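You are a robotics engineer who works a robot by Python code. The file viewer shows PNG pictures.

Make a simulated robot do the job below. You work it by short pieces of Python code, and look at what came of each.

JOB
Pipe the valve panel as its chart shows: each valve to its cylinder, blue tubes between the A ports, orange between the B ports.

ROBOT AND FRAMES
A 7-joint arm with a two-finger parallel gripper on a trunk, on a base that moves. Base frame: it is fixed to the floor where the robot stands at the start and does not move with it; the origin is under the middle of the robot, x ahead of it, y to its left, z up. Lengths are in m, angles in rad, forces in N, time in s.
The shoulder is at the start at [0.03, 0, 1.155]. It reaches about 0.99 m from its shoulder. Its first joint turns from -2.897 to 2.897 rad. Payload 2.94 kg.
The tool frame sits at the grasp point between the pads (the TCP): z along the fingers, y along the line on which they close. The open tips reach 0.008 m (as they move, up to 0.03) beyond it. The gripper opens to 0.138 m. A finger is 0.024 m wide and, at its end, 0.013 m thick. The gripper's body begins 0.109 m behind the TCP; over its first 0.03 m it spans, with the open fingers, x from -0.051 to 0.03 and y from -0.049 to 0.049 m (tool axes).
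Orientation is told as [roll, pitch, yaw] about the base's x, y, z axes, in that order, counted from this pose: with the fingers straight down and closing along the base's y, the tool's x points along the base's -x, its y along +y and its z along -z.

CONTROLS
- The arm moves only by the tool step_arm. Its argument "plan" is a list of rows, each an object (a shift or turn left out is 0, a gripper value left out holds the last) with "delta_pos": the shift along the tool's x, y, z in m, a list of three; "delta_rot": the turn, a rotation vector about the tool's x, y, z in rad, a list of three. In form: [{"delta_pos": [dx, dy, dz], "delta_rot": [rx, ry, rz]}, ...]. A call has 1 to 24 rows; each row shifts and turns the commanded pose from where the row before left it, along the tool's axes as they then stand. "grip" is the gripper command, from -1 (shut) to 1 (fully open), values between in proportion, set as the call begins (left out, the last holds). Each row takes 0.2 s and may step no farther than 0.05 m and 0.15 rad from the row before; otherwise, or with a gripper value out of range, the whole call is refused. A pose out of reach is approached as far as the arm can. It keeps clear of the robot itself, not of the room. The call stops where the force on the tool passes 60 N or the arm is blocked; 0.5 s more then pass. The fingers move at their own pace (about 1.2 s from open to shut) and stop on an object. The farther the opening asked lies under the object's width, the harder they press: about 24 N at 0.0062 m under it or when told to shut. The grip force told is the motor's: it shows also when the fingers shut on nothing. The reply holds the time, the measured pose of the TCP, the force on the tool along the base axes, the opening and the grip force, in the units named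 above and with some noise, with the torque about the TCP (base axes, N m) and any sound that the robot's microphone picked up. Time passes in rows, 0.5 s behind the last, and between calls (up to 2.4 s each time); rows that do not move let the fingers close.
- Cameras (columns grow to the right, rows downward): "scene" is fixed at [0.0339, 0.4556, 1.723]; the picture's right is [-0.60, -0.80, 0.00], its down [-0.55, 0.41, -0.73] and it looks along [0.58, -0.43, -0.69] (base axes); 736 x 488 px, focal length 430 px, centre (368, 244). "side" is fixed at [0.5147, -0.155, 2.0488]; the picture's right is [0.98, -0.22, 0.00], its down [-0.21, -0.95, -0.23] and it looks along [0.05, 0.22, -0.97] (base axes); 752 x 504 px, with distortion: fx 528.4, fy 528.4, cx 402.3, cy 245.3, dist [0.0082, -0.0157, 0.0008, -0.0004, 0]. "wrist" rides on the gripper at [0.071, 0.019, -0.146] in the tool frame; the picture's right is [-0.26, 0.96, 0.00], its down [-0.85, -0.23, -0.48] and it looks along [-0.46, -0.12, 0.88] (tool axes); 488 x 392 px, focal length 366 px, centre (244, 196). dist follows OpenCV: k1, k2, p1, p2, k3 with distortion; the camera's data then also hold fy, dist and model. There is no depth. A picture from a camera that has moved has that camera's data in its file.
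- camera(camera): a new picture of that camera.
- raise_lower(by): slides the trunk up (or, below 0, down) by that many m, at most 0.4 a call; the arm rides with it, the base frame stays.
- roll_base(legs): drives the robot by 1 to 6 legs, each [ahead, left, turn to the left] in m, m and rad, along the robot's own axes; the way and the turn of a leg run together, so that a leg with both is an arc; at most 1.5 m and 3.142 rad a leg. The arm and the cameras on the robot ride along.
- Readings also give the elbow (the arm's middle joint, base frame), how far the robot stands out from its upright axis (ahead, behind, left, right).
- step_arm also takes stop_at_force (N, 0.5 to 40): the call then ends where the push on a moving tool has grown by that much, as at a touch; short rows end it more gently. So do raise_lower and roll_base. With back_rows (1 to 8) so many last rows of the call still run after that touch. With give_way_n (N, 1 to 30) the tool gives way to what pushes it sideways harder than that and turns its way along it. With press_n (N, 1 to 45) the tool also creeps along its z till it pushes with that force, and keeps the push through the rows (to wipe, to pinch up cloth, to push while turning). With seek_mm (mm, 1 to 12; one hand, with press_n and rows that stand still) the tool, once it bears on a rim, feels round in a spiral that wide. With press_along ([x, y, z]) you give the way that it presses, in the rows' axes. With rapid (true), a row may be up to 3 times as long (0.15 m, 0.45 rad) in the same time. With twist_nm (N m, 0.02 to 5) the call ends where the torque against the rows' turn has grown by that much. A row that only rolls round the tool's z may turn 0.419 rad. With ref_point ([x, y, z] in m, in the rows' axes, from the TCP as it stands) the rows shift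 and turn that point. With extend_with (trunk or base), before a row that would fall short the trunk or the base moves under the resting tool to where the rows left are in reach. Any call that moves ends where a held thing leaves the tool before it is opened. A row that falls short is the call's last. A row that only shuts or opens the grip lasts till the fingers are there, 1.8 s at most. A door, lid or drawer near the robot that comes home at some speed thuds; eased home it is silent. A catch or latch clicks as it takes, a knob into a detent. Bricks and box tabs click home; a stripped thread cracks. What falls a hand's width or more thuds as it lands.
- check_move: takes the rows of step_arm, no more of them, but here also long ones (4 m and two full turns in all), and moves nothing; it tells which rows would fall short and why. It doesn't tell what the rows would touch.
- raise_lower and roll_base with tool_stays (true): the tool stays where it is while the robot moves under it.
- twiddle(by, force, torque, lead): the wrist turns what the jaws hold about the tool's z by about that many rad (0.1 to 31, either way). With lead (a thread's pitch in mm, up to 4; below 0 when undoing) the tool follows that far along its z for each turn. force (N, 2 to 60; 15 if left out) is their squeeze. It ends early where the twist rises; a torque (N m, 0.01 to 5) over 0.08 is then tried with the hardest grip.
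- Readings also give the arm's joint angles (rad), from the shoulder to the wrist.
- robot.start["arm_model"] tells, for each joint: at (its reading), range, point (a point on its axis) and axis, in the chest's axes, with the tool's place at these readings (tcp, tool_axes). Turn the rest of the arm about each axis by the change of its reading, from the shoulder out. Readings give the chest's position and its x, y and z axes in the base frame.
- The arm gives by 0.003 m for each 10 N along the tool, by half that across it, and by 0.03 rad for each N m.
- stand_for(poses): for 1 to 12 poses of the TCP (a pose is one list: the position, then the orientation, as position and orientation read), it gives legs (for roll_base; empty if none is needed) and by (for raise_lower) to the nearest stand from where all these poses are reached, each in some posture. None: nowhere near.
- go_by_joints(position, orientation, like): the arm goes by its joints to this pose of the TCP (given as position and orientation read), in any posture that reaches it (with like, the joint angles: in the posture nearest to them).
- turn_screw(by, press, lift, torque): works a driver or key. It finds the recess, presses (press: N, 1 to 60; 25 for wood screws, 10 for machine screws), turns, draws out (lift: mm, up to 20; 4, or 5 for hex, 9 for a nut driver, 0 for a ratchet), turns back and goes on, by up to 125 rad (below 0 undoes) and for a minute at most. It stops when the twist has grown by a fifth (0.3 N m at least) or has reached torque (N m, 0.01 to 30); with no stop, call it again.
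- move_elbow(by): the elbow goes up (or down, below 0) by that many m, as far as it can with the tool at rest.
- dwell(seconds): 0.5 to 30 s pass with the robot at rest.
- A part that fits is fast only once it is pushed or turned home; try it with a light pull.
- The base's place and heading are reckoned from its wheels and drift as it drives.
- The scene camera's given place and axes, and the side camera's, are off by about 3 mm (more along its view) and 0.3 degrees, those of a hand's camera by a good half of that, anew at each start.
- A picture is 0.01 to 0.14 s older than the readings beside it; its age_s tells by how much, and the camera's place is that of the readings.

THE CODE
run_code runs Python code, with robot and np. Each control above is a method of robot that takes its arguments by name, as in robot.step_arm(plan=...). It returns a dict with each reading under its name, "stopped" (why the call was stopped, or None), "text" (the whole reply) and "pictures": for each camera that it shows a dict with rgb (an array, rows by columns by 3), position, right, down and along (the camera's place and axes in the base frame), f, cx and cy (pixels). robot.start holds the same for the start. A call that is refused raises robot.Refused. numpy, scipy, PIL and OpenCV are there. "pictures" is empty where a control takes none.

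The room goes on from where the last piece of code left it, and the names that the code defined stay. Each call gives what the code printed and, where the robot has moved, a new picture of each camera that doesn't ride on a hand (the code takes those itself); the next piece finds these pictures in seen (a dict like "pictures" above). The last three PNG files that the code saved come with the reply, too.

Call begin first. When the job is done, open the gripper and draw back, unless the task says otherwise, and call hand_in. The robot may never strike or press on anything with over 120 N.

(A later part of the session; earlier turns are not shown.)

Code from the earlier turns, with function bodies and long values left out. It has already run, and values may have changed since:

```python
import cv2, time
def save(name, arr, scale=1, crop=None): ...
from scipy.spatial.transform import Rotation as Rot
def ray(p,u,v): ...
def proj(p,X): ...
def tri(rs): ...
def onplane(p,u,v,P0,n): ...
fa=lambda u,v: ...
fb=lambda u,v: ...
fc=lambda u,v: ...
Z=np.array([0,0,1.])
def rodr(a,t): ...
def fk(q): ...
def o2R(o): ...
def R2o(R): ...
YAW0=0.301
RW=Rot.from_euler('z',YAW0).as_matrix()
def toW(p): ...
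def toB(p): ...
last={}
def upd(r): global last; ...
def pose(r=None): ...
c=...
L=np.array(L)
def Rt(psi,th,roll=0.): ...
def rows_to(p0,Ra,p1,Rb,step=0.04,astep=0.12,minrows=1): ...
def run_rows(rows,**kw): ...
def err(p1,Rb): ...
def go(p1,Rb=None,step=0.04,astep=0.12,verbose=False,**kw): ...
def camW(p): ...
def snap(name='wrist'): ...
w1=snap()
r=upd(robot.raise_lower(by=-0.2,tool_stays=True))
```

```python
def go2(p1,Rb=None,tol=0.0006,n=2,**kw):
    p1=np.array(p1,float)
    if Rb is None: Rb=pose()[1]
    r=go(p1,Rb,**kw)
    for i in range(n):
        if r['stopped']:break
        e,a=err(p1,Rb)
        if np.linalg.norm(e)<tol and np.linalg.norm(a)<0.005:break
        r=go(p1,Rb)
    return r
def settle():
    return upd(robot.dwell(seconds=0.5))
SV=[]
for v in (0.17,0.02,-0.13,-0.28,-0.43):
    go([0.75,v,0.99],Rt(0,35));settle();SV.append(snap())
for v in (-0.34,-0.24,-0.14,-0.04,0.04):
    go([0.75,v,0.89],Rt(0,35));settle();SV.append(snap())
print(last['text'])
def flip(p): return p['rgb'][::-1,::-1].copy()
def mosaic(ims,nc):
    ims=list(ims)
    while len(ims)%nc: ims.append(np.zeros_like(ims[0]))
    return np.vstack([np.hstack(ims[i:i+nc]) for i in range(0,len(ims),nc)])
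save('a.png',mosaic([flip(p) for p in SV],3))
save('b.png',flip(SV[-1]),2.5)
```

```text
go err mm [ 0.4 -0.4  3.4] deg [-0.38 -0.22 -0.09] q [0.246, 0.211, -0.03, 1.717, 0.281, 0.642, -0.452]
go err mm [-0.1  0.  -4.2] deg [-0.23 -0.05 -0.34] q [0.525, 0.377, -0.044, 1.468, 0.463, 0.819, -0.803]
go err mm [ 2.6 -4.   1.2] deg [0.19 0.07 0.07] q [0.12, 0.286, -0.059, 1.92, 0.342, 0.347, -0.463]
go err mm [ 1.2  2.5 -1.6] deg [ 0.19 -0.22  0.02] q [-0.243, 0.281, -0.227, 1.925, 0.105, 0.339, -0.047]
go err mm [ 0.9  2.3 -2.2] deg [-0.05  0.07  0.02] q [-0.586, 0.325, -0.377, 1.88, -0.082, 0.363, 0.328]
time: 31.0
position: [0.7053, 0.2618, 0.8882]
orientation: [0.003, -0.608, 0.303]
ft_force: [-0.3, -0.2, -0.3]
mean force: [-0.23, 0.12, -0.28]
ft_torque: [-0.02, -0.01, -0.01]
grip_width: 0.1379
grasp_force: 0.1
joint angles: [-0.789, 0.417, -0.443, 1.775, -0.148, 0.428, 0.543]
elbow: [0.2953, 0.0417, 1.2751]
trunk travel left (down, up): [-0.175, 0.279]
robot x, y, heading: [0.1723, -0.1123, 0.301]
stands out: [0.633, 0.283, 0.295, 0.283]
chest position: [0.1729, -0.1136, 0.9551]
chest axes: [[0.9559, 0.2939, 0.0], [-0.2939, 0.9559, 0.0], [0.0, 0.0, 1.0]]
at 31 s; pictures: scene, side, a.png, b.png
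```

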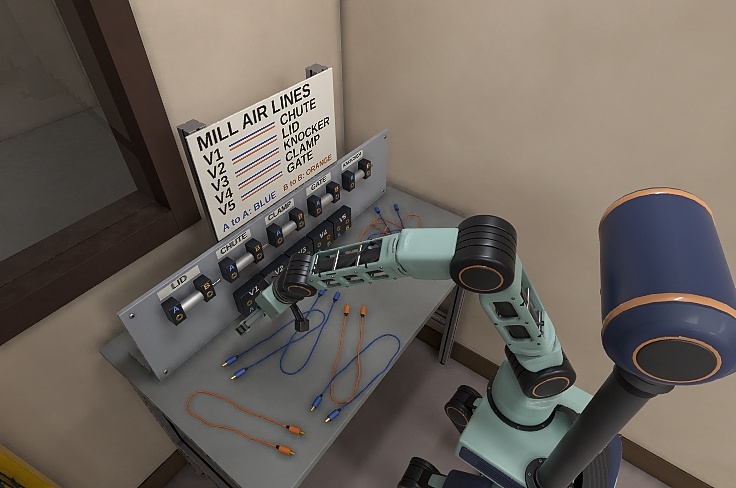

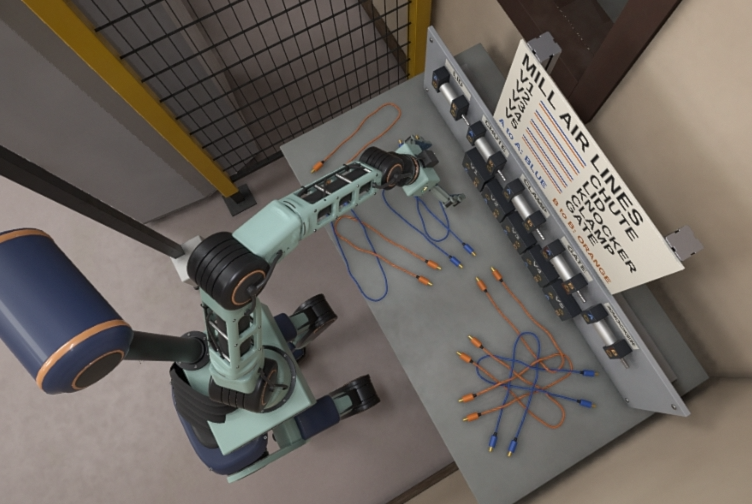

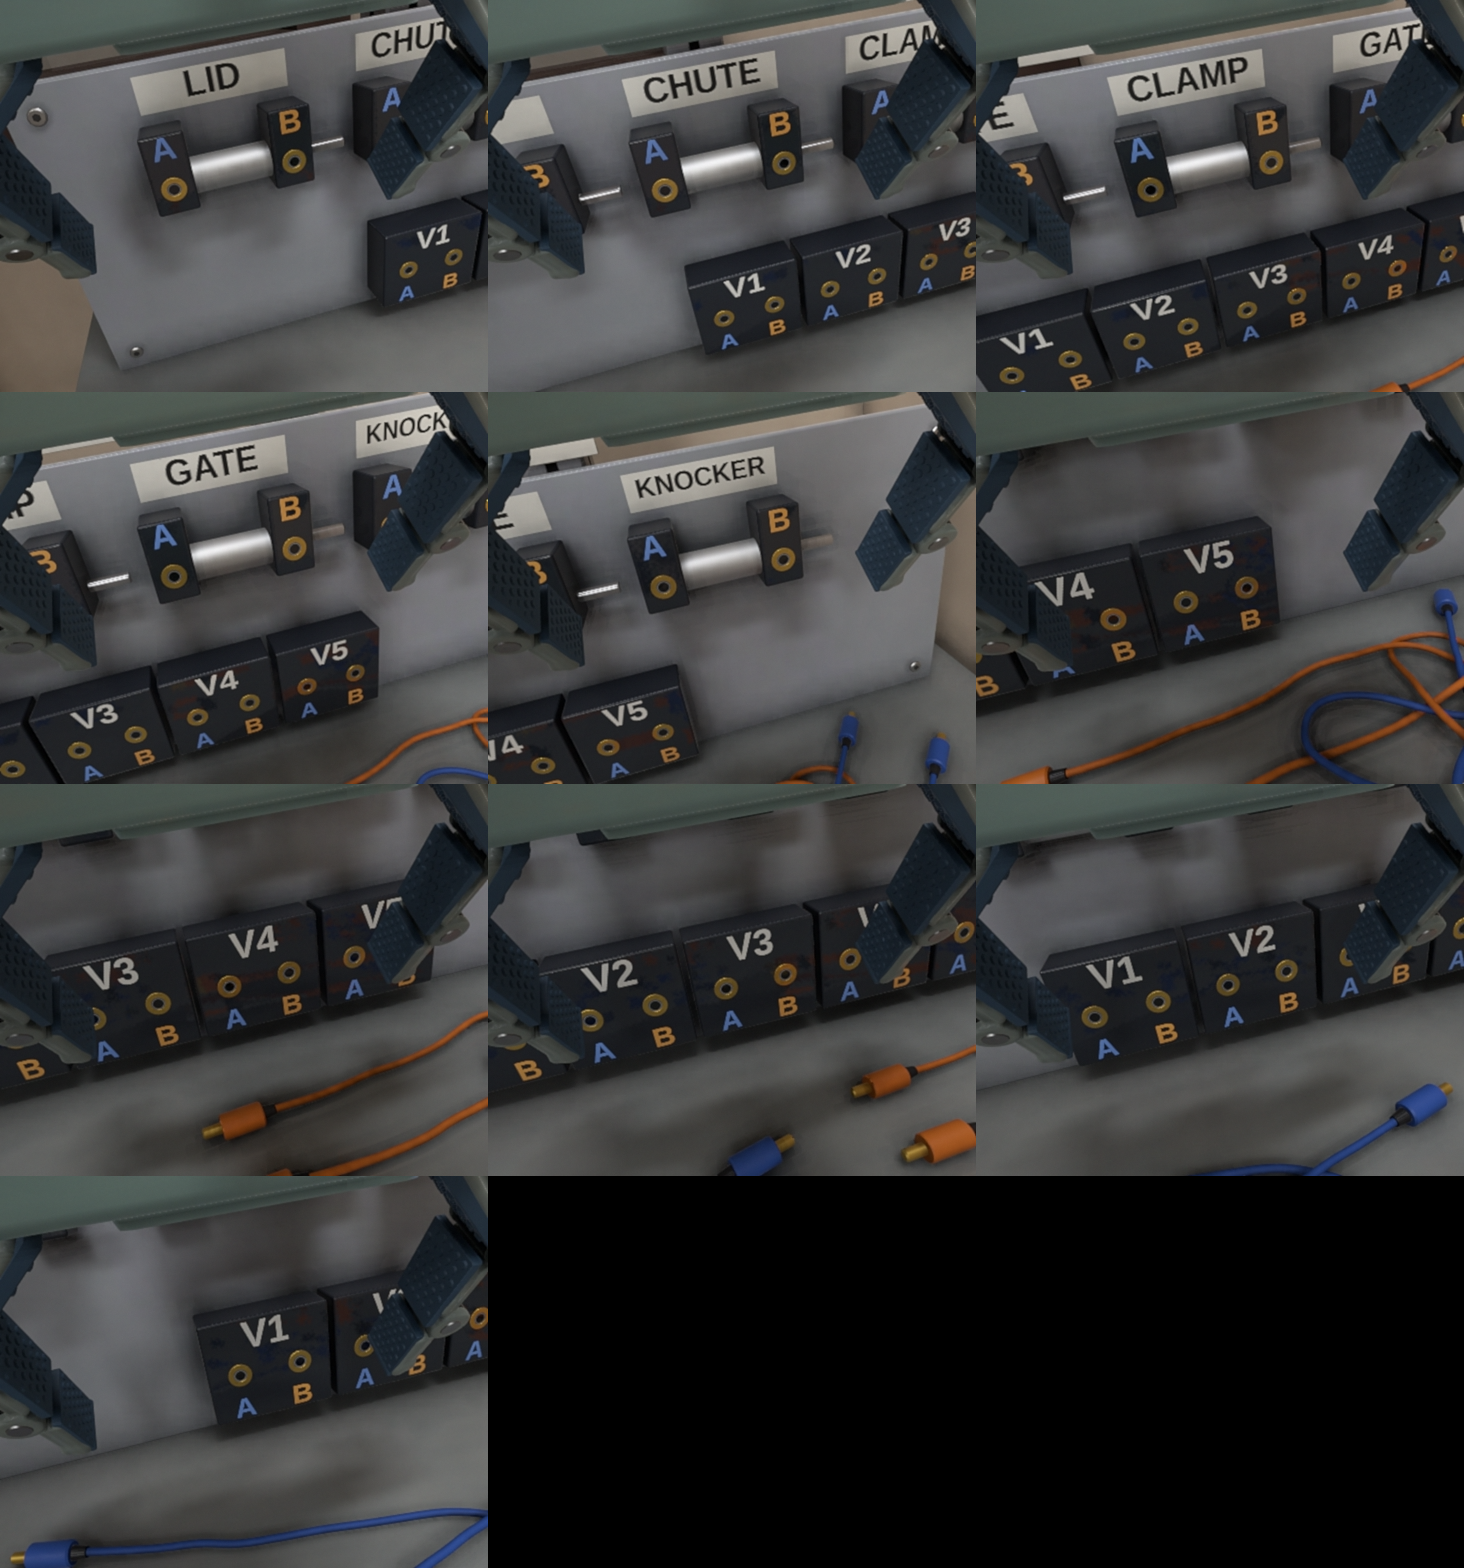

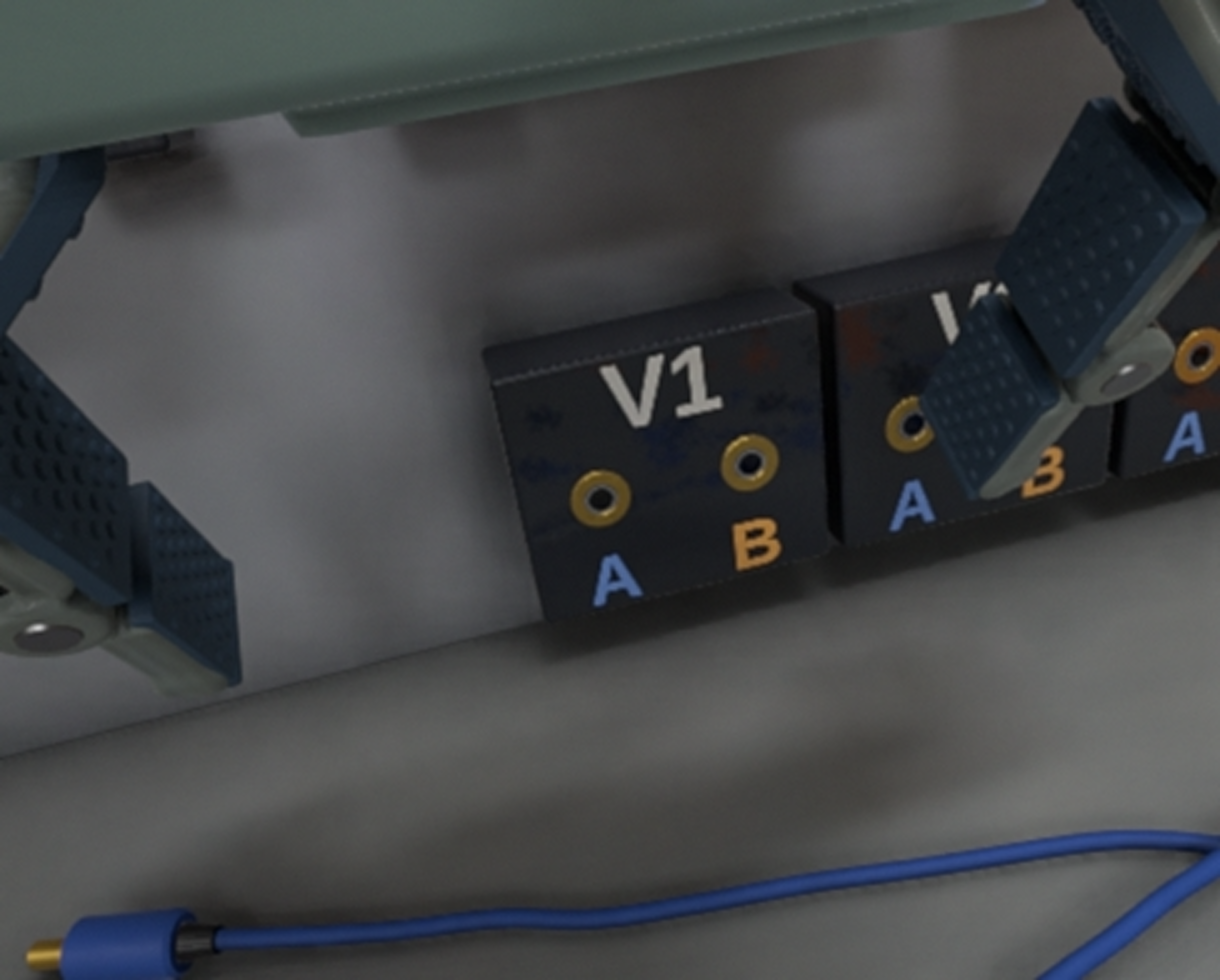

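```python
for p_,R_ in [([0.73,-0.02,0.93],Rt(-30,35)),([0.73,-0.12,0.93],Rt(30,35)),([0.72,-0.12,0.95],Rt(0,45,30)),([0.72,-0.12,0.95],Rt(0,45,-30)),([0.70,-0.12,0.99],Rt(0,55)),([0.76,-0.14,0.91],Rt(0,20)),([0.66,-0.14,1.0],Rt(0,35))]:
    go(p_,R_,astep=0.08);settle();SV.append(snap())
SV.append(w1)
save('a.png',mosaic([flip(p) for p in SV[10:]],3))
# rectified view on a plane
def rect(p,O,ex,ey,wx,wy,res):
    xs=(np.arange(int(wx/res))+.5)*res-wx/2; ys=(np.arange(int(wy/res))+.5)*res-wy/2
    X=np.asarray(O)[None,None]+xs[None,:,None]*np.asarray(ex)+ys[:,None,None]*np.asarray(ey)
    uv=proj(p,X).astype(np.float32)
    behind=((X-p['position'])@p['along'])<=0.01
    uv[behind]=-100
    return cv2.remap(p['rgb'],uv[...,0],uv[...,1],cv2.INTER_CUBIC,borderValue=(0,0,0))
ims=[rect(p,[0.82,-0.14,0.92],[0,-1,0],[0,0,-1],0.8,0.2,0.0005) for p in (SV[1],SV[3],SV[8],SV[16])]
save('b.png',np.vstack(ims))
```

```text
at 50 s; pictures: scene, side, a.png, b.png
```

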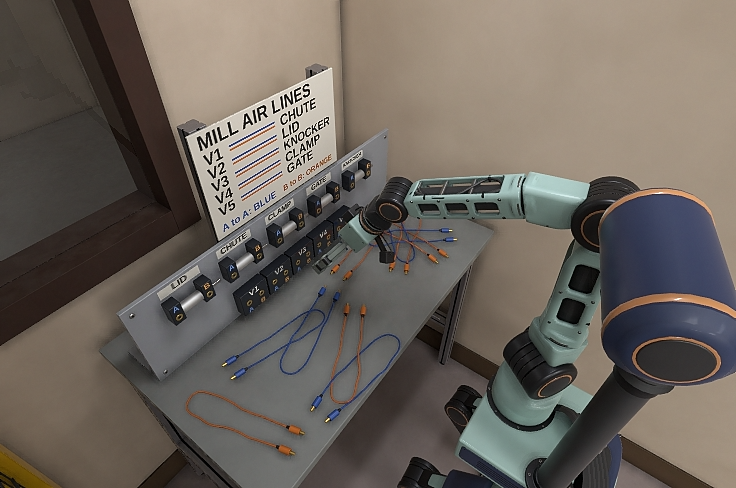

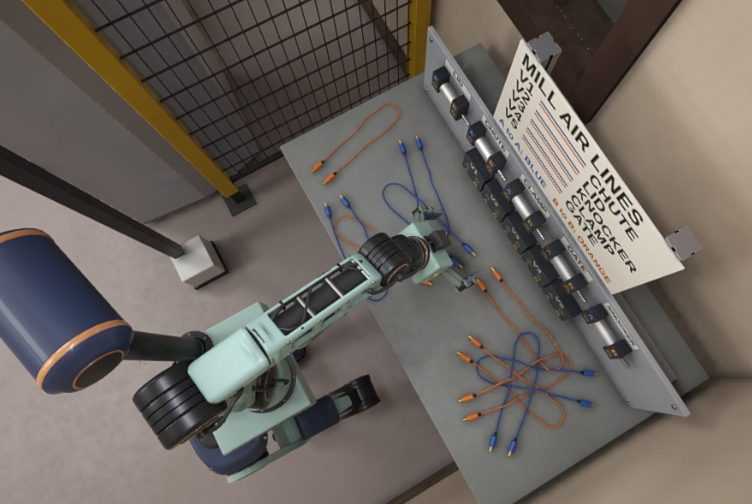

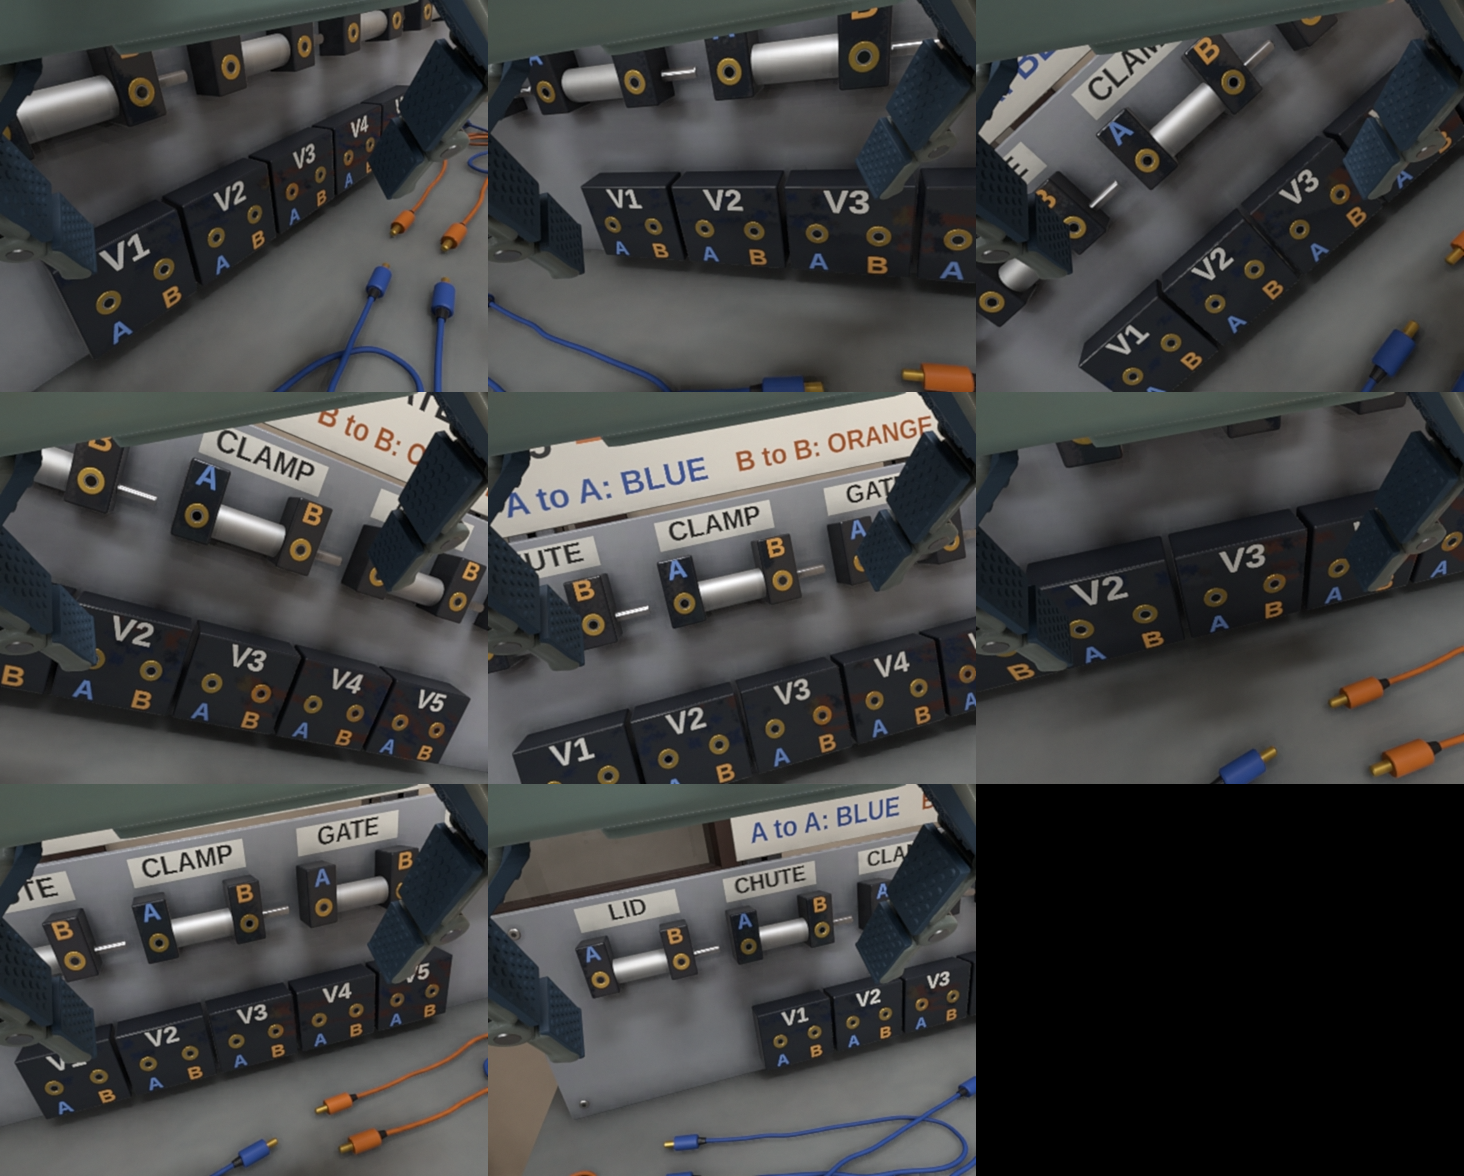

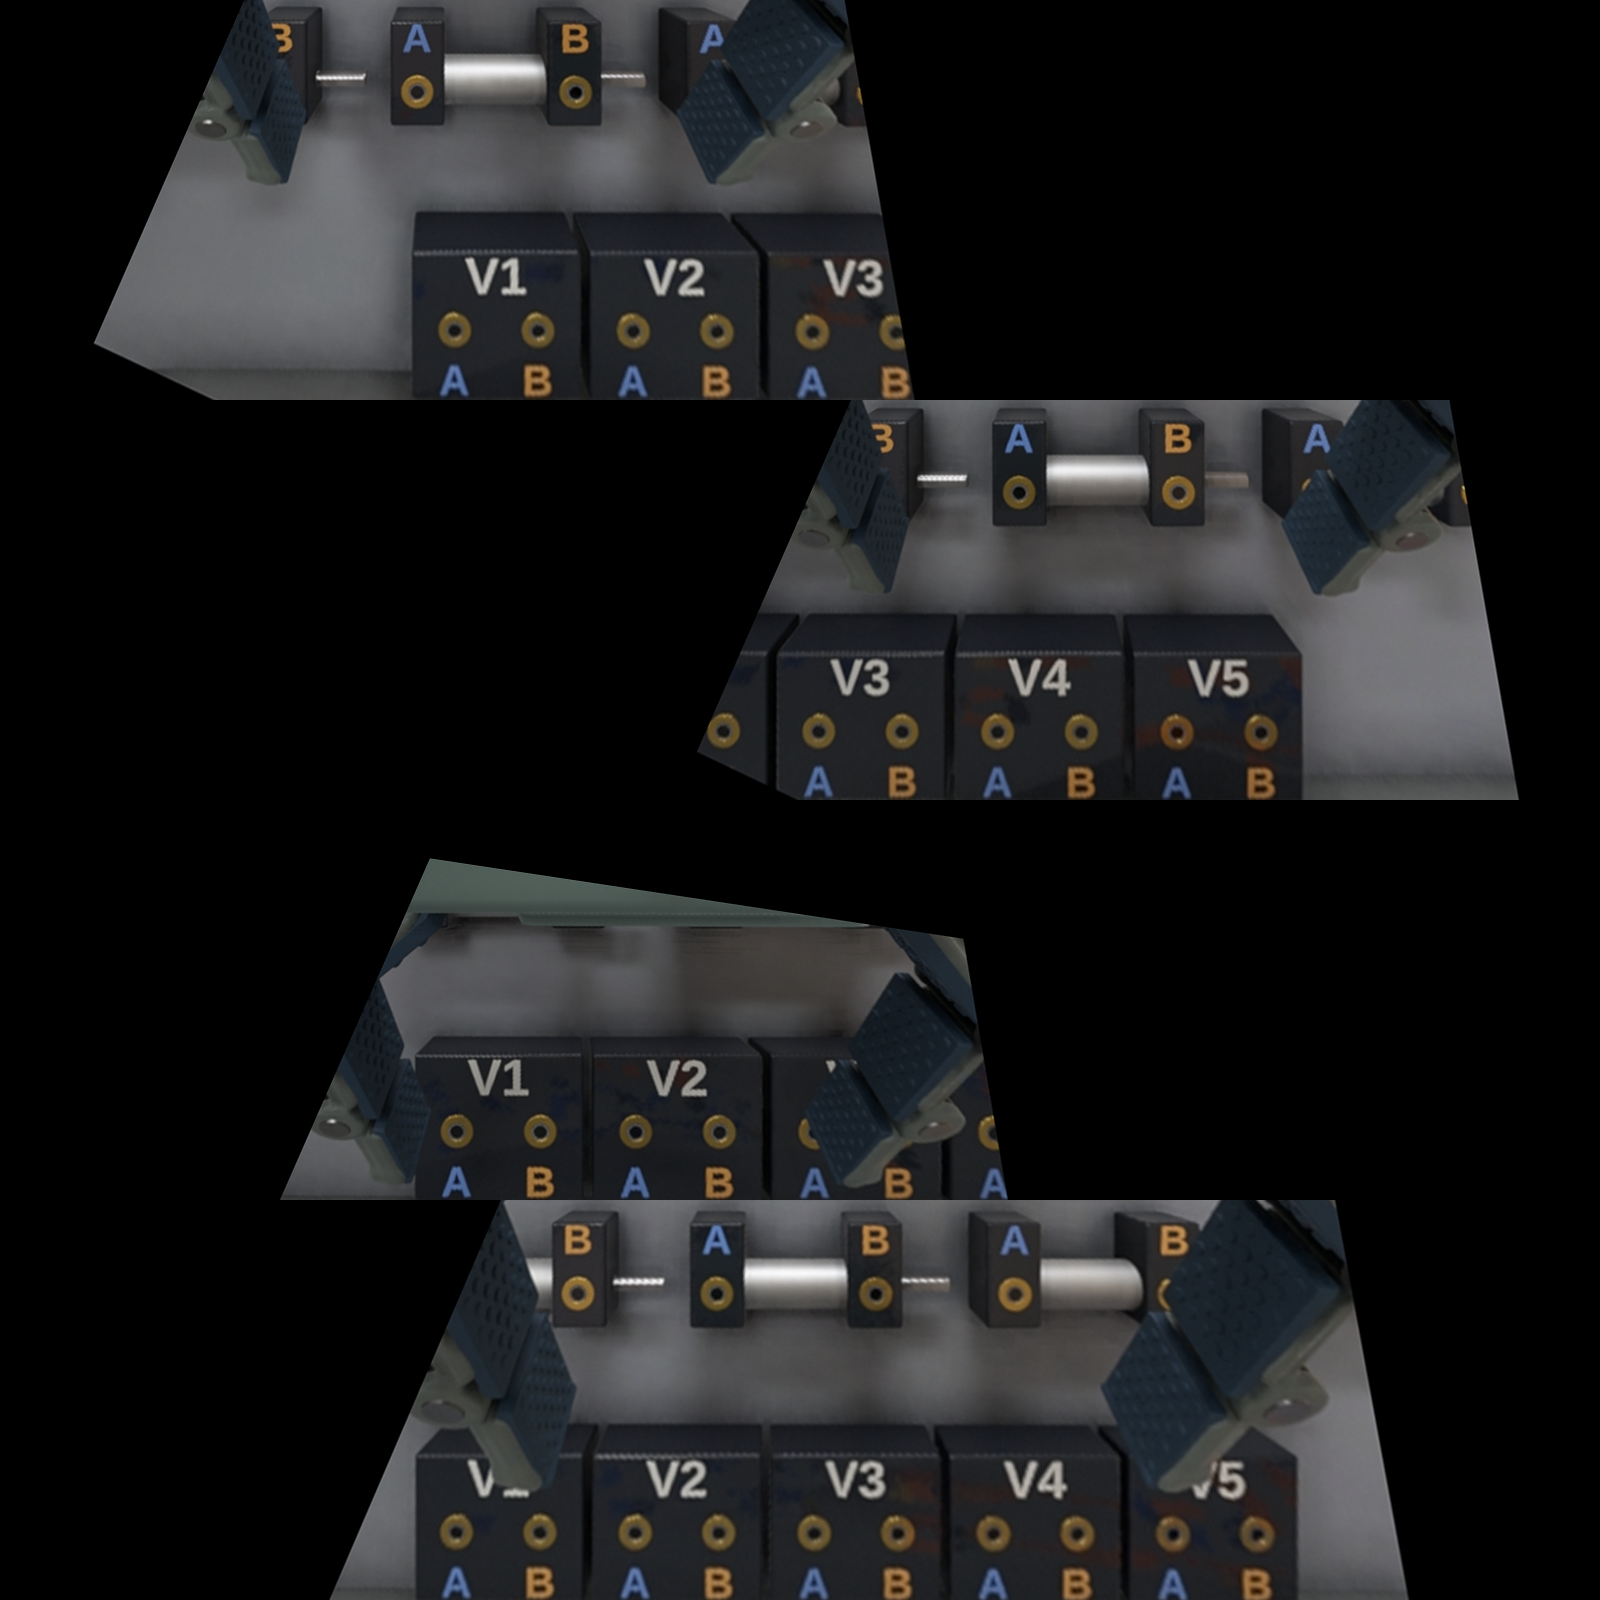

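```python
from scipy.optimize import least_squares
PORT={}
for i,n in enumerate(['LID','CHUTE','CLAMP','GATE','KN']):
    PORT[n+'A']=np.array([0.82,0.2015-0.15*i,0.9735]);PORT[n+'B']=np.array([0.82,0.1215-0.15*i,0.9735])
for i in range(5):
    PORT[f'V{i+1}A']=np.array([0.82,0.032-0.09*i,0.8545]);PORT[f'V{i+1}B']=np.array([0.82,-0.010-0.09*i,0.8545])
EU,EV=np.array([1.,0,0]),np.array([0,1.,0])
res=0.0002
yy,xx=np.mgrid[-56:57,-56:57];rr=np.hypot(xx,yy)*res
TPL=cv2.GaussianBlur(((rr<0.008)&(rr>0.0045)).astype(np.float32),(0,0),2.5)
def findring(p,X,win=0.036):
    im=rect(p,X,-EV,-Z,win,win,res).astype(np.float32)
    if (im.sum(2)==0).mean()>0.02: return None
    y=np.clip((im[...,0]+im[...,1])/2-im[...,2],0,None)
    y=np.minimum(y,np.percentile(y,92))
    m=cv2.matchTemplate(y,TPL,cv2.TM_CCOEFF_NORMED)
    _,s,_,(i,j)=cv2.minMaxLoc(m)
    if s<0.85 or i in(0,m.shape[1]-1) or j in (0,m.shape[0]-1): return None
    di=(m[j,i-1]-m[j,i+1])/(2*(m[j,i-1]-2*m[j,i]+m[j,i+1]));dj=(m[j-1,i]-m[j+1,i])/(2*(m[j-1,i]-2*m[j,i]+m[j+1,i]))
    x=(i+di+56+.5)*res-win/2;yv=(j+dj+56+.5)*res-win/2
    Xr=X-EV*x-Z*yv
    return Xr,s
OBS=[]
for k,p in enumerate(SV):
    for n,X in PORT.items():
        f=findring(p,X)
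        if f: OBS.append((k,n,proj(p,f[0]),f[1]))
print(len(OBS))
names=list(PORT)
def corr(p,h):
    q=dict(p);C=np.stack([p['right'],p['down'],p['along']],1)
    U,_,Vt=np.linalg.svd(C);C=U@Vt
    q['position']=p['position']+C@h[:3]
    C=C@Rot.from_rotvec(h[3:6]).as_matrix()
    q['right'],q['down'],q['along']=C.T
    q['cx']=p['cx']-0.5;q['cy']=p['cy']-0.5
    if len(h)>6:q['f']=p['f']*(1+h[6])
    return q
def resid(x,nh):
    h=x[:nh];Xs=x[nh:].reshape(-1,3);cs=[corr(p,h) for p in SV]
    return np.concatenate([proj(cs[k],Xs[names.index(n)])-uv for k,n,uv,s in OBS]+[h[:3]/0.003*0.3,h[3:6]/0.005*0.3])
for nh in (7,6):
    x0=np.concatenate([np.zeros(nh)]+[PORT[n] for n in names])
    sol=least_squares(resid,x0,args=(nh,),loss='soft_l1',f_scale=0.4,x_scale=0.001)
    e=resid(sol.x,nh)[:-6].reshape(-1,2)
    print(nh,'h',sol.x[:nh]*1000,'rms px',np.sqrt((e**2).mean()))
Xs=sol.x[nh:].reshape(-1,3)
for n,X in zip(names,Xs): print(n,X,sum(o[1]==n for o in OBS))
for k in range(len(SV)):
    ii=[i for i,o in enumerate(OBS) if o[0]==k];print(k,len(ii),e[ii].mean(0),e[ii].std(0))
```

```text
126
7 h [-0.3307 -0.8598 -6.616  -4.3277 -0.9256 -0.2596  1.5628] rms px 0.7909024950502586
6 h [-0.4062 -0.8812 -6.1898 -4.396  -0.6936 -0.258 ] rms px 0.7895440421011892
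LIDA [0.8172 0.2014 0.9761] 2
LIDB [0.8155 0.1215 0.977 ] 2
CHUTEA [0.818  0.0518 0.9759] 3
CHUTEB [ 0.8174 -0.0286  0.9758] 7
CLAMPA [ 0.8178 -0.0982  0.9761] 7
CLAMPB [ 0.8179 -0.1789  0.976 ] 7
GATEA [ 0.8158 -0.249   0.9763] 3
GATEB [ 0.8168 -0.3296  0.9759] 2
KNA [ 0.8309 -0.3986  0.9688] 1
KNB [ 0.8261 -0.483   0.9711] 1
V1A [0.8171 0.0325 0.8561] 8
V1B [ 0.8169 -0.0094  0.8562] 10
V2A [ 0.8171 -0.0577  0.8558] 10
V2B [ 0.817  -0.0998  0.8556] 12
V3A [ 0.8173 -0.148   0.8554] 12
V3B [ 0.8166 -0.1901  0.8556] 12
V4A [ 0.8169 -0.2382  0.8553] 8
V4B [ 0.8168 -0.28    0.8551] 8
V5A [ 0.817  -0.328   0.8548] 6
V5B [ 0.8164 -0.3705  0.855 ] 5
0 4 [ 1.0102 -0.2715] [0.9537 0.0552]
1 7 [-0.453  -0.0992] [0.1718 0.078 ]
2 9 [-1.1664 -0.7686] [0.4639 0.2792]
3 8 [ 0.2114 -0.5746] [0.2913 0.2322]
4 5 [0.3461 0.1711] [0.3423 0.1619]
5 3 [-1.7211  0.4777] [0.2058 0.0708]
6 4 [-1.9007  0.3872] [0.5595 0.4029]
7 4 [ 0.6849 -0.0132] [0.1091 0.028 ]
8 4 [ 0.1515 -0.4764] [0.129 0.184]
9 2 [-0.5097  1.4836] [0.0747 0.0296]
10 10 [ 0.9967 -0.117 ] [0.5516 0.1653]
11 10 [ 0.5095 -0.2747] [0.3146 0.2063]
12 7 [-0.2462  0.524 ] [0.1879 0.251 ]
13 11 [-0.3726  0.8052] [0.7293 0.3202]
14 9 [ 0.8692 -0.2878] [0.4067 0.2307]
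15 5 [0.3247 1.5982] [0.2517 0.3148]
16 14 [-0.836  -0.1536] [0.2956 0.3056]
17 10 [0.1022 1.146 ] [0.1775 0.1288]
at 50 s; pictures: none, as the robot has not moved
```

```python
GRID={}
for i,n in enumerate(['LID','CHUTE','CLAMP','GATE','KN']):
    GRID[n+'A']=np.array([0,0.34-0.15*i,0.12]);GRID[n+'B']=np.array([0,0.26-0.15*i,0.12])
for i in range(5):
    GRID[f'V{i+1}A']=np.array([0,0.171-0.09*i,0]);GRID[f'V{i+1}B']=np.array([0,0.129-0.09*i,0])
def ports(g):
    R=Rot.from_rotvec(g[3:6]).as_matrix()
    return {n:g[:3]+R@(GRID[n]+(np.array([g[6],g[7],g[8]]) if n[0]!='V' else 0)) for n in GRID}
def shift(p,d):
    q=dict(p);R=Rot.from_rotvec(d[3:]).as_matrix()
    q['position']=p['tp']+d[:3]+R@(p['position']-p['tp'])
    for k in('right','down','along'):q[k]=R@p[k]
    return q
def resid2(x):
    h=x[:6];Pp=ports(x[6:15]);d=x[15:].reshape(-1,6)
    cs=[shift(corr(p,h),d[k]) for k,p in enumerate(SV)]
    return np.concatenate([(proj(cs[k],Pp[n])-uv)/0.12 for k,n,uv,s in OBS]+[h[:3]/0.003,h[3:]/0.004,(d[:,:3]/0.0007).ravel(),(d[:,3:]/0.002).ravel()])
x0=np.concatenate([np.zeros(6),[0.818,-0.139,0.855,0,0,0,0,0,0],np.zeros(6*len(SV))])
sol=least_squares(resid2,x0,loss='soft_l1',f_scale=2,x_scale=0.001)
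x=sol.x;print('h',x[:6]*1000);print('g',x[6:15]);print(np.round(x[15:].reshape(-1,6)*1000,2))
e=resid2(x)[:2*len(OBS)]*0.12;print('rms',e.std())
Cv=np.linalg.inv(sol.jac.T@sol.jac);print('sd',np.sqrt(np.diag(Cv))[:15]*1000)
HE=x[:6].copy();PORT=ports(x[6:15])
for n in PORT:print(n,PORT[n])
```

```text
h [-1.4659 -0.8005 -5.265  -2.4731  1.9551  0.2898]
g [ 0.8166 -0.1388  0.8552  0.0004  0.0027 -0.0024 -0.0002 -0.     -0.    ]
[[ 0.47  0.33 -0.61  1.49 -0.36  0.38]
 [-0.61 -0.39 -0.07 -1.01  0.93  0.53]
 [-0.08 -0.82 -1.55  0.73 -1.05 -0.66]
 [-0.12  0.66 -0.46  0.72  0.86  0.56]
 [ 0.27  1.09 -0.14  1.54 -0.4  -0.17]
 [-0.47 -0.44  0.62 -0.17 -0.18  0.2 ]
 [-0.11 -0.86  0.25  0.23 -0.11 -1.08]
 [-0.21  0.95  0.22 -1.59 -0.05  0.37]
 [ 0.17  0.24 -0.66 -0.6   0.28  0.46]
 [ 0.04 -0.56  0.59 -0.22 -0.3  -0.36]
 [ 0.27  0.5   0.07 -0.65  1.02  0.7 ]
 [-0.58  0.59 -0.07 -1.32  0.39 -0.73]
 [ 0.41 -0.57 -0.28  0.44 -0.36 -0.63]
 [ 0.34 -0.13  0.53  0.77  0.36  0.07]
 [ 0.37  0.39 -0.57  1.07 -0.5   1.13]
 [ 0.49  0.3   0.94  1.21 -0.56  0.24]
 [-0.56 -0.66  0.09 -0.95  1.06 -0.58]
 [-0.16 -0.52  0.81 -1.64 -1.65 -0.28]]
rms 0.054006928027790065
sd [      0.7755       0.8612       0.9091       1.6578       1.2307       1.1929       0.8972       0.7295       0.8702    3068.4006 2601726.0398     464.2498
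  312191.3064       0.0389     546.779 ]
LIDA [0.8175 0.2011 0.9753]
LIDB [0.8173 0.1211 0.9753]
CHUTEA [0.8172 0.0511 0.9753]
CHUTEB [ 0.817  -0.0289  0.9752]
CLAMPA [ 0.8168 -0.0989  0.9752]
CLAMPB [ 0.8166 -0.1789  0.9752]
GATEA [ 0.8165 -0.2489  0.9752]
GATEB [ 0.8163 -0.3289  0.9751]
KNA [ 0.8161 -0.3989  0.9751]
KNB [ 0.8159 -0.4789  0.9751]
V1A [0.817  0.0322 0.8553]
V1B [ 0.8169 -0.0098  0.8552]
V2A [ 0.8168 -0.0578  0.8552]
V2B [ 0.8167 -0.0998  0.8552]
V3A [ 0.8166 -0.1478  0.8552]
V3B [ 0.8165 -0.1898  0.8552]
V4A [ 0.8164 -0.2378  0.8552]
V4B [ 0.8163 -0.2798  0.8552]
V5A [ 0.8162 -0.3278  0.8551]
V5B [ 0.8161 -0.3698  0.8551]
at 50 s; pictures: none, as the robot has not moved
```

```python
def snap(name='wrist'):
    p=camW(robot.camera(camera=name)['pictures'][name]);p['tp'],p['tR']=pose();p['name']=name;p['gw']=last['grip_width'];p['q']=last['joint angles']
    if name=='wrist': p=corr(p,HE)
    return p
ZT=0.795
def topmap(p,uc,vc,wu,wv,res,z=None,grid=0.05):
    z=ZT+0.004 if z is None else z
    im=rect(p,[uc,vc,z],-EV,-EU,wv,wu,res).copy()
    if grid: drawgrid(im,uc,vc,wu,wv,res,grid)
    return im
def drawgrid(im,uc,vc,wu,wv,res,grid):
    for u in np.arange(np.ceil((uc-wu/2)/grid)*grid,uc+wu/2,grid):
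        y=int(round((uc+wu/2-u)/res-.5));cv2.putText(im,f'{u:.2f}',(2,y+4),0,0.45,(255,255,0),1,cv2.LINE_AA)
        for v in np.arange(np.ceil((vc-wv/2)/grid)*grid,vc+wv/2,grid):
            x=int(round((vc+wv/2-v)/res-.5));cv2.drawMarker(im,(x,y),(255,255,255),0,5,1)
    for v in np.arange(np.ceil((vc-wv/2)/grid)*grid,vc+wv/2,grid):
        x=int(round((vc+wv/2-v)/res-.5));cv2.putText(im,f'{v:.2f}',(x-18,im.shape[0]-4),0,0.45,(255,255,0),1,cv2.LINE_AA)
TV=[]
for v in (0.15,-0.03,-0.22,-0.42):
    go([0.62,v,1.0],Rt(0,-10),astep=0.1);settle();TV.append(snap());print(last['joint angles'])
save('a.png',mosaic([flip(p) for p in TV],2),1.5)
save('b.png',np.vstack([topmap(p,0.64,-0.16,0.44,1.04,0.0007) for p in TV[:2]]))
save('c.png',np.vstack([topmap(p,0.64,-0.16,0.44,1.04,0.0007) for p in TV[2:]]))
```

```text
go err mm [ 1.5 -0.7 -2.5] deg [-0.17  0.26 -0.09] q [-0.827, 0.689, -0.585, 0.895, 0.426, 1.796, 0.386]
[-0.827, 0.688, -0.585, 0.897, 0.426, 1.794, 0.386]
[-0.703, 0.457, -0.679, 1.292, 0.293, 1.663, 0.049]
[-0.4, 0.442, -0.756, 1.346, 0.243, 1.635, -0.339]
[0.066, 0.635, -0.764, 1.058, 0.307, 1.723, -0.726]
at 59 s; pictures: scene, side, a.png, b.png, c.png
```

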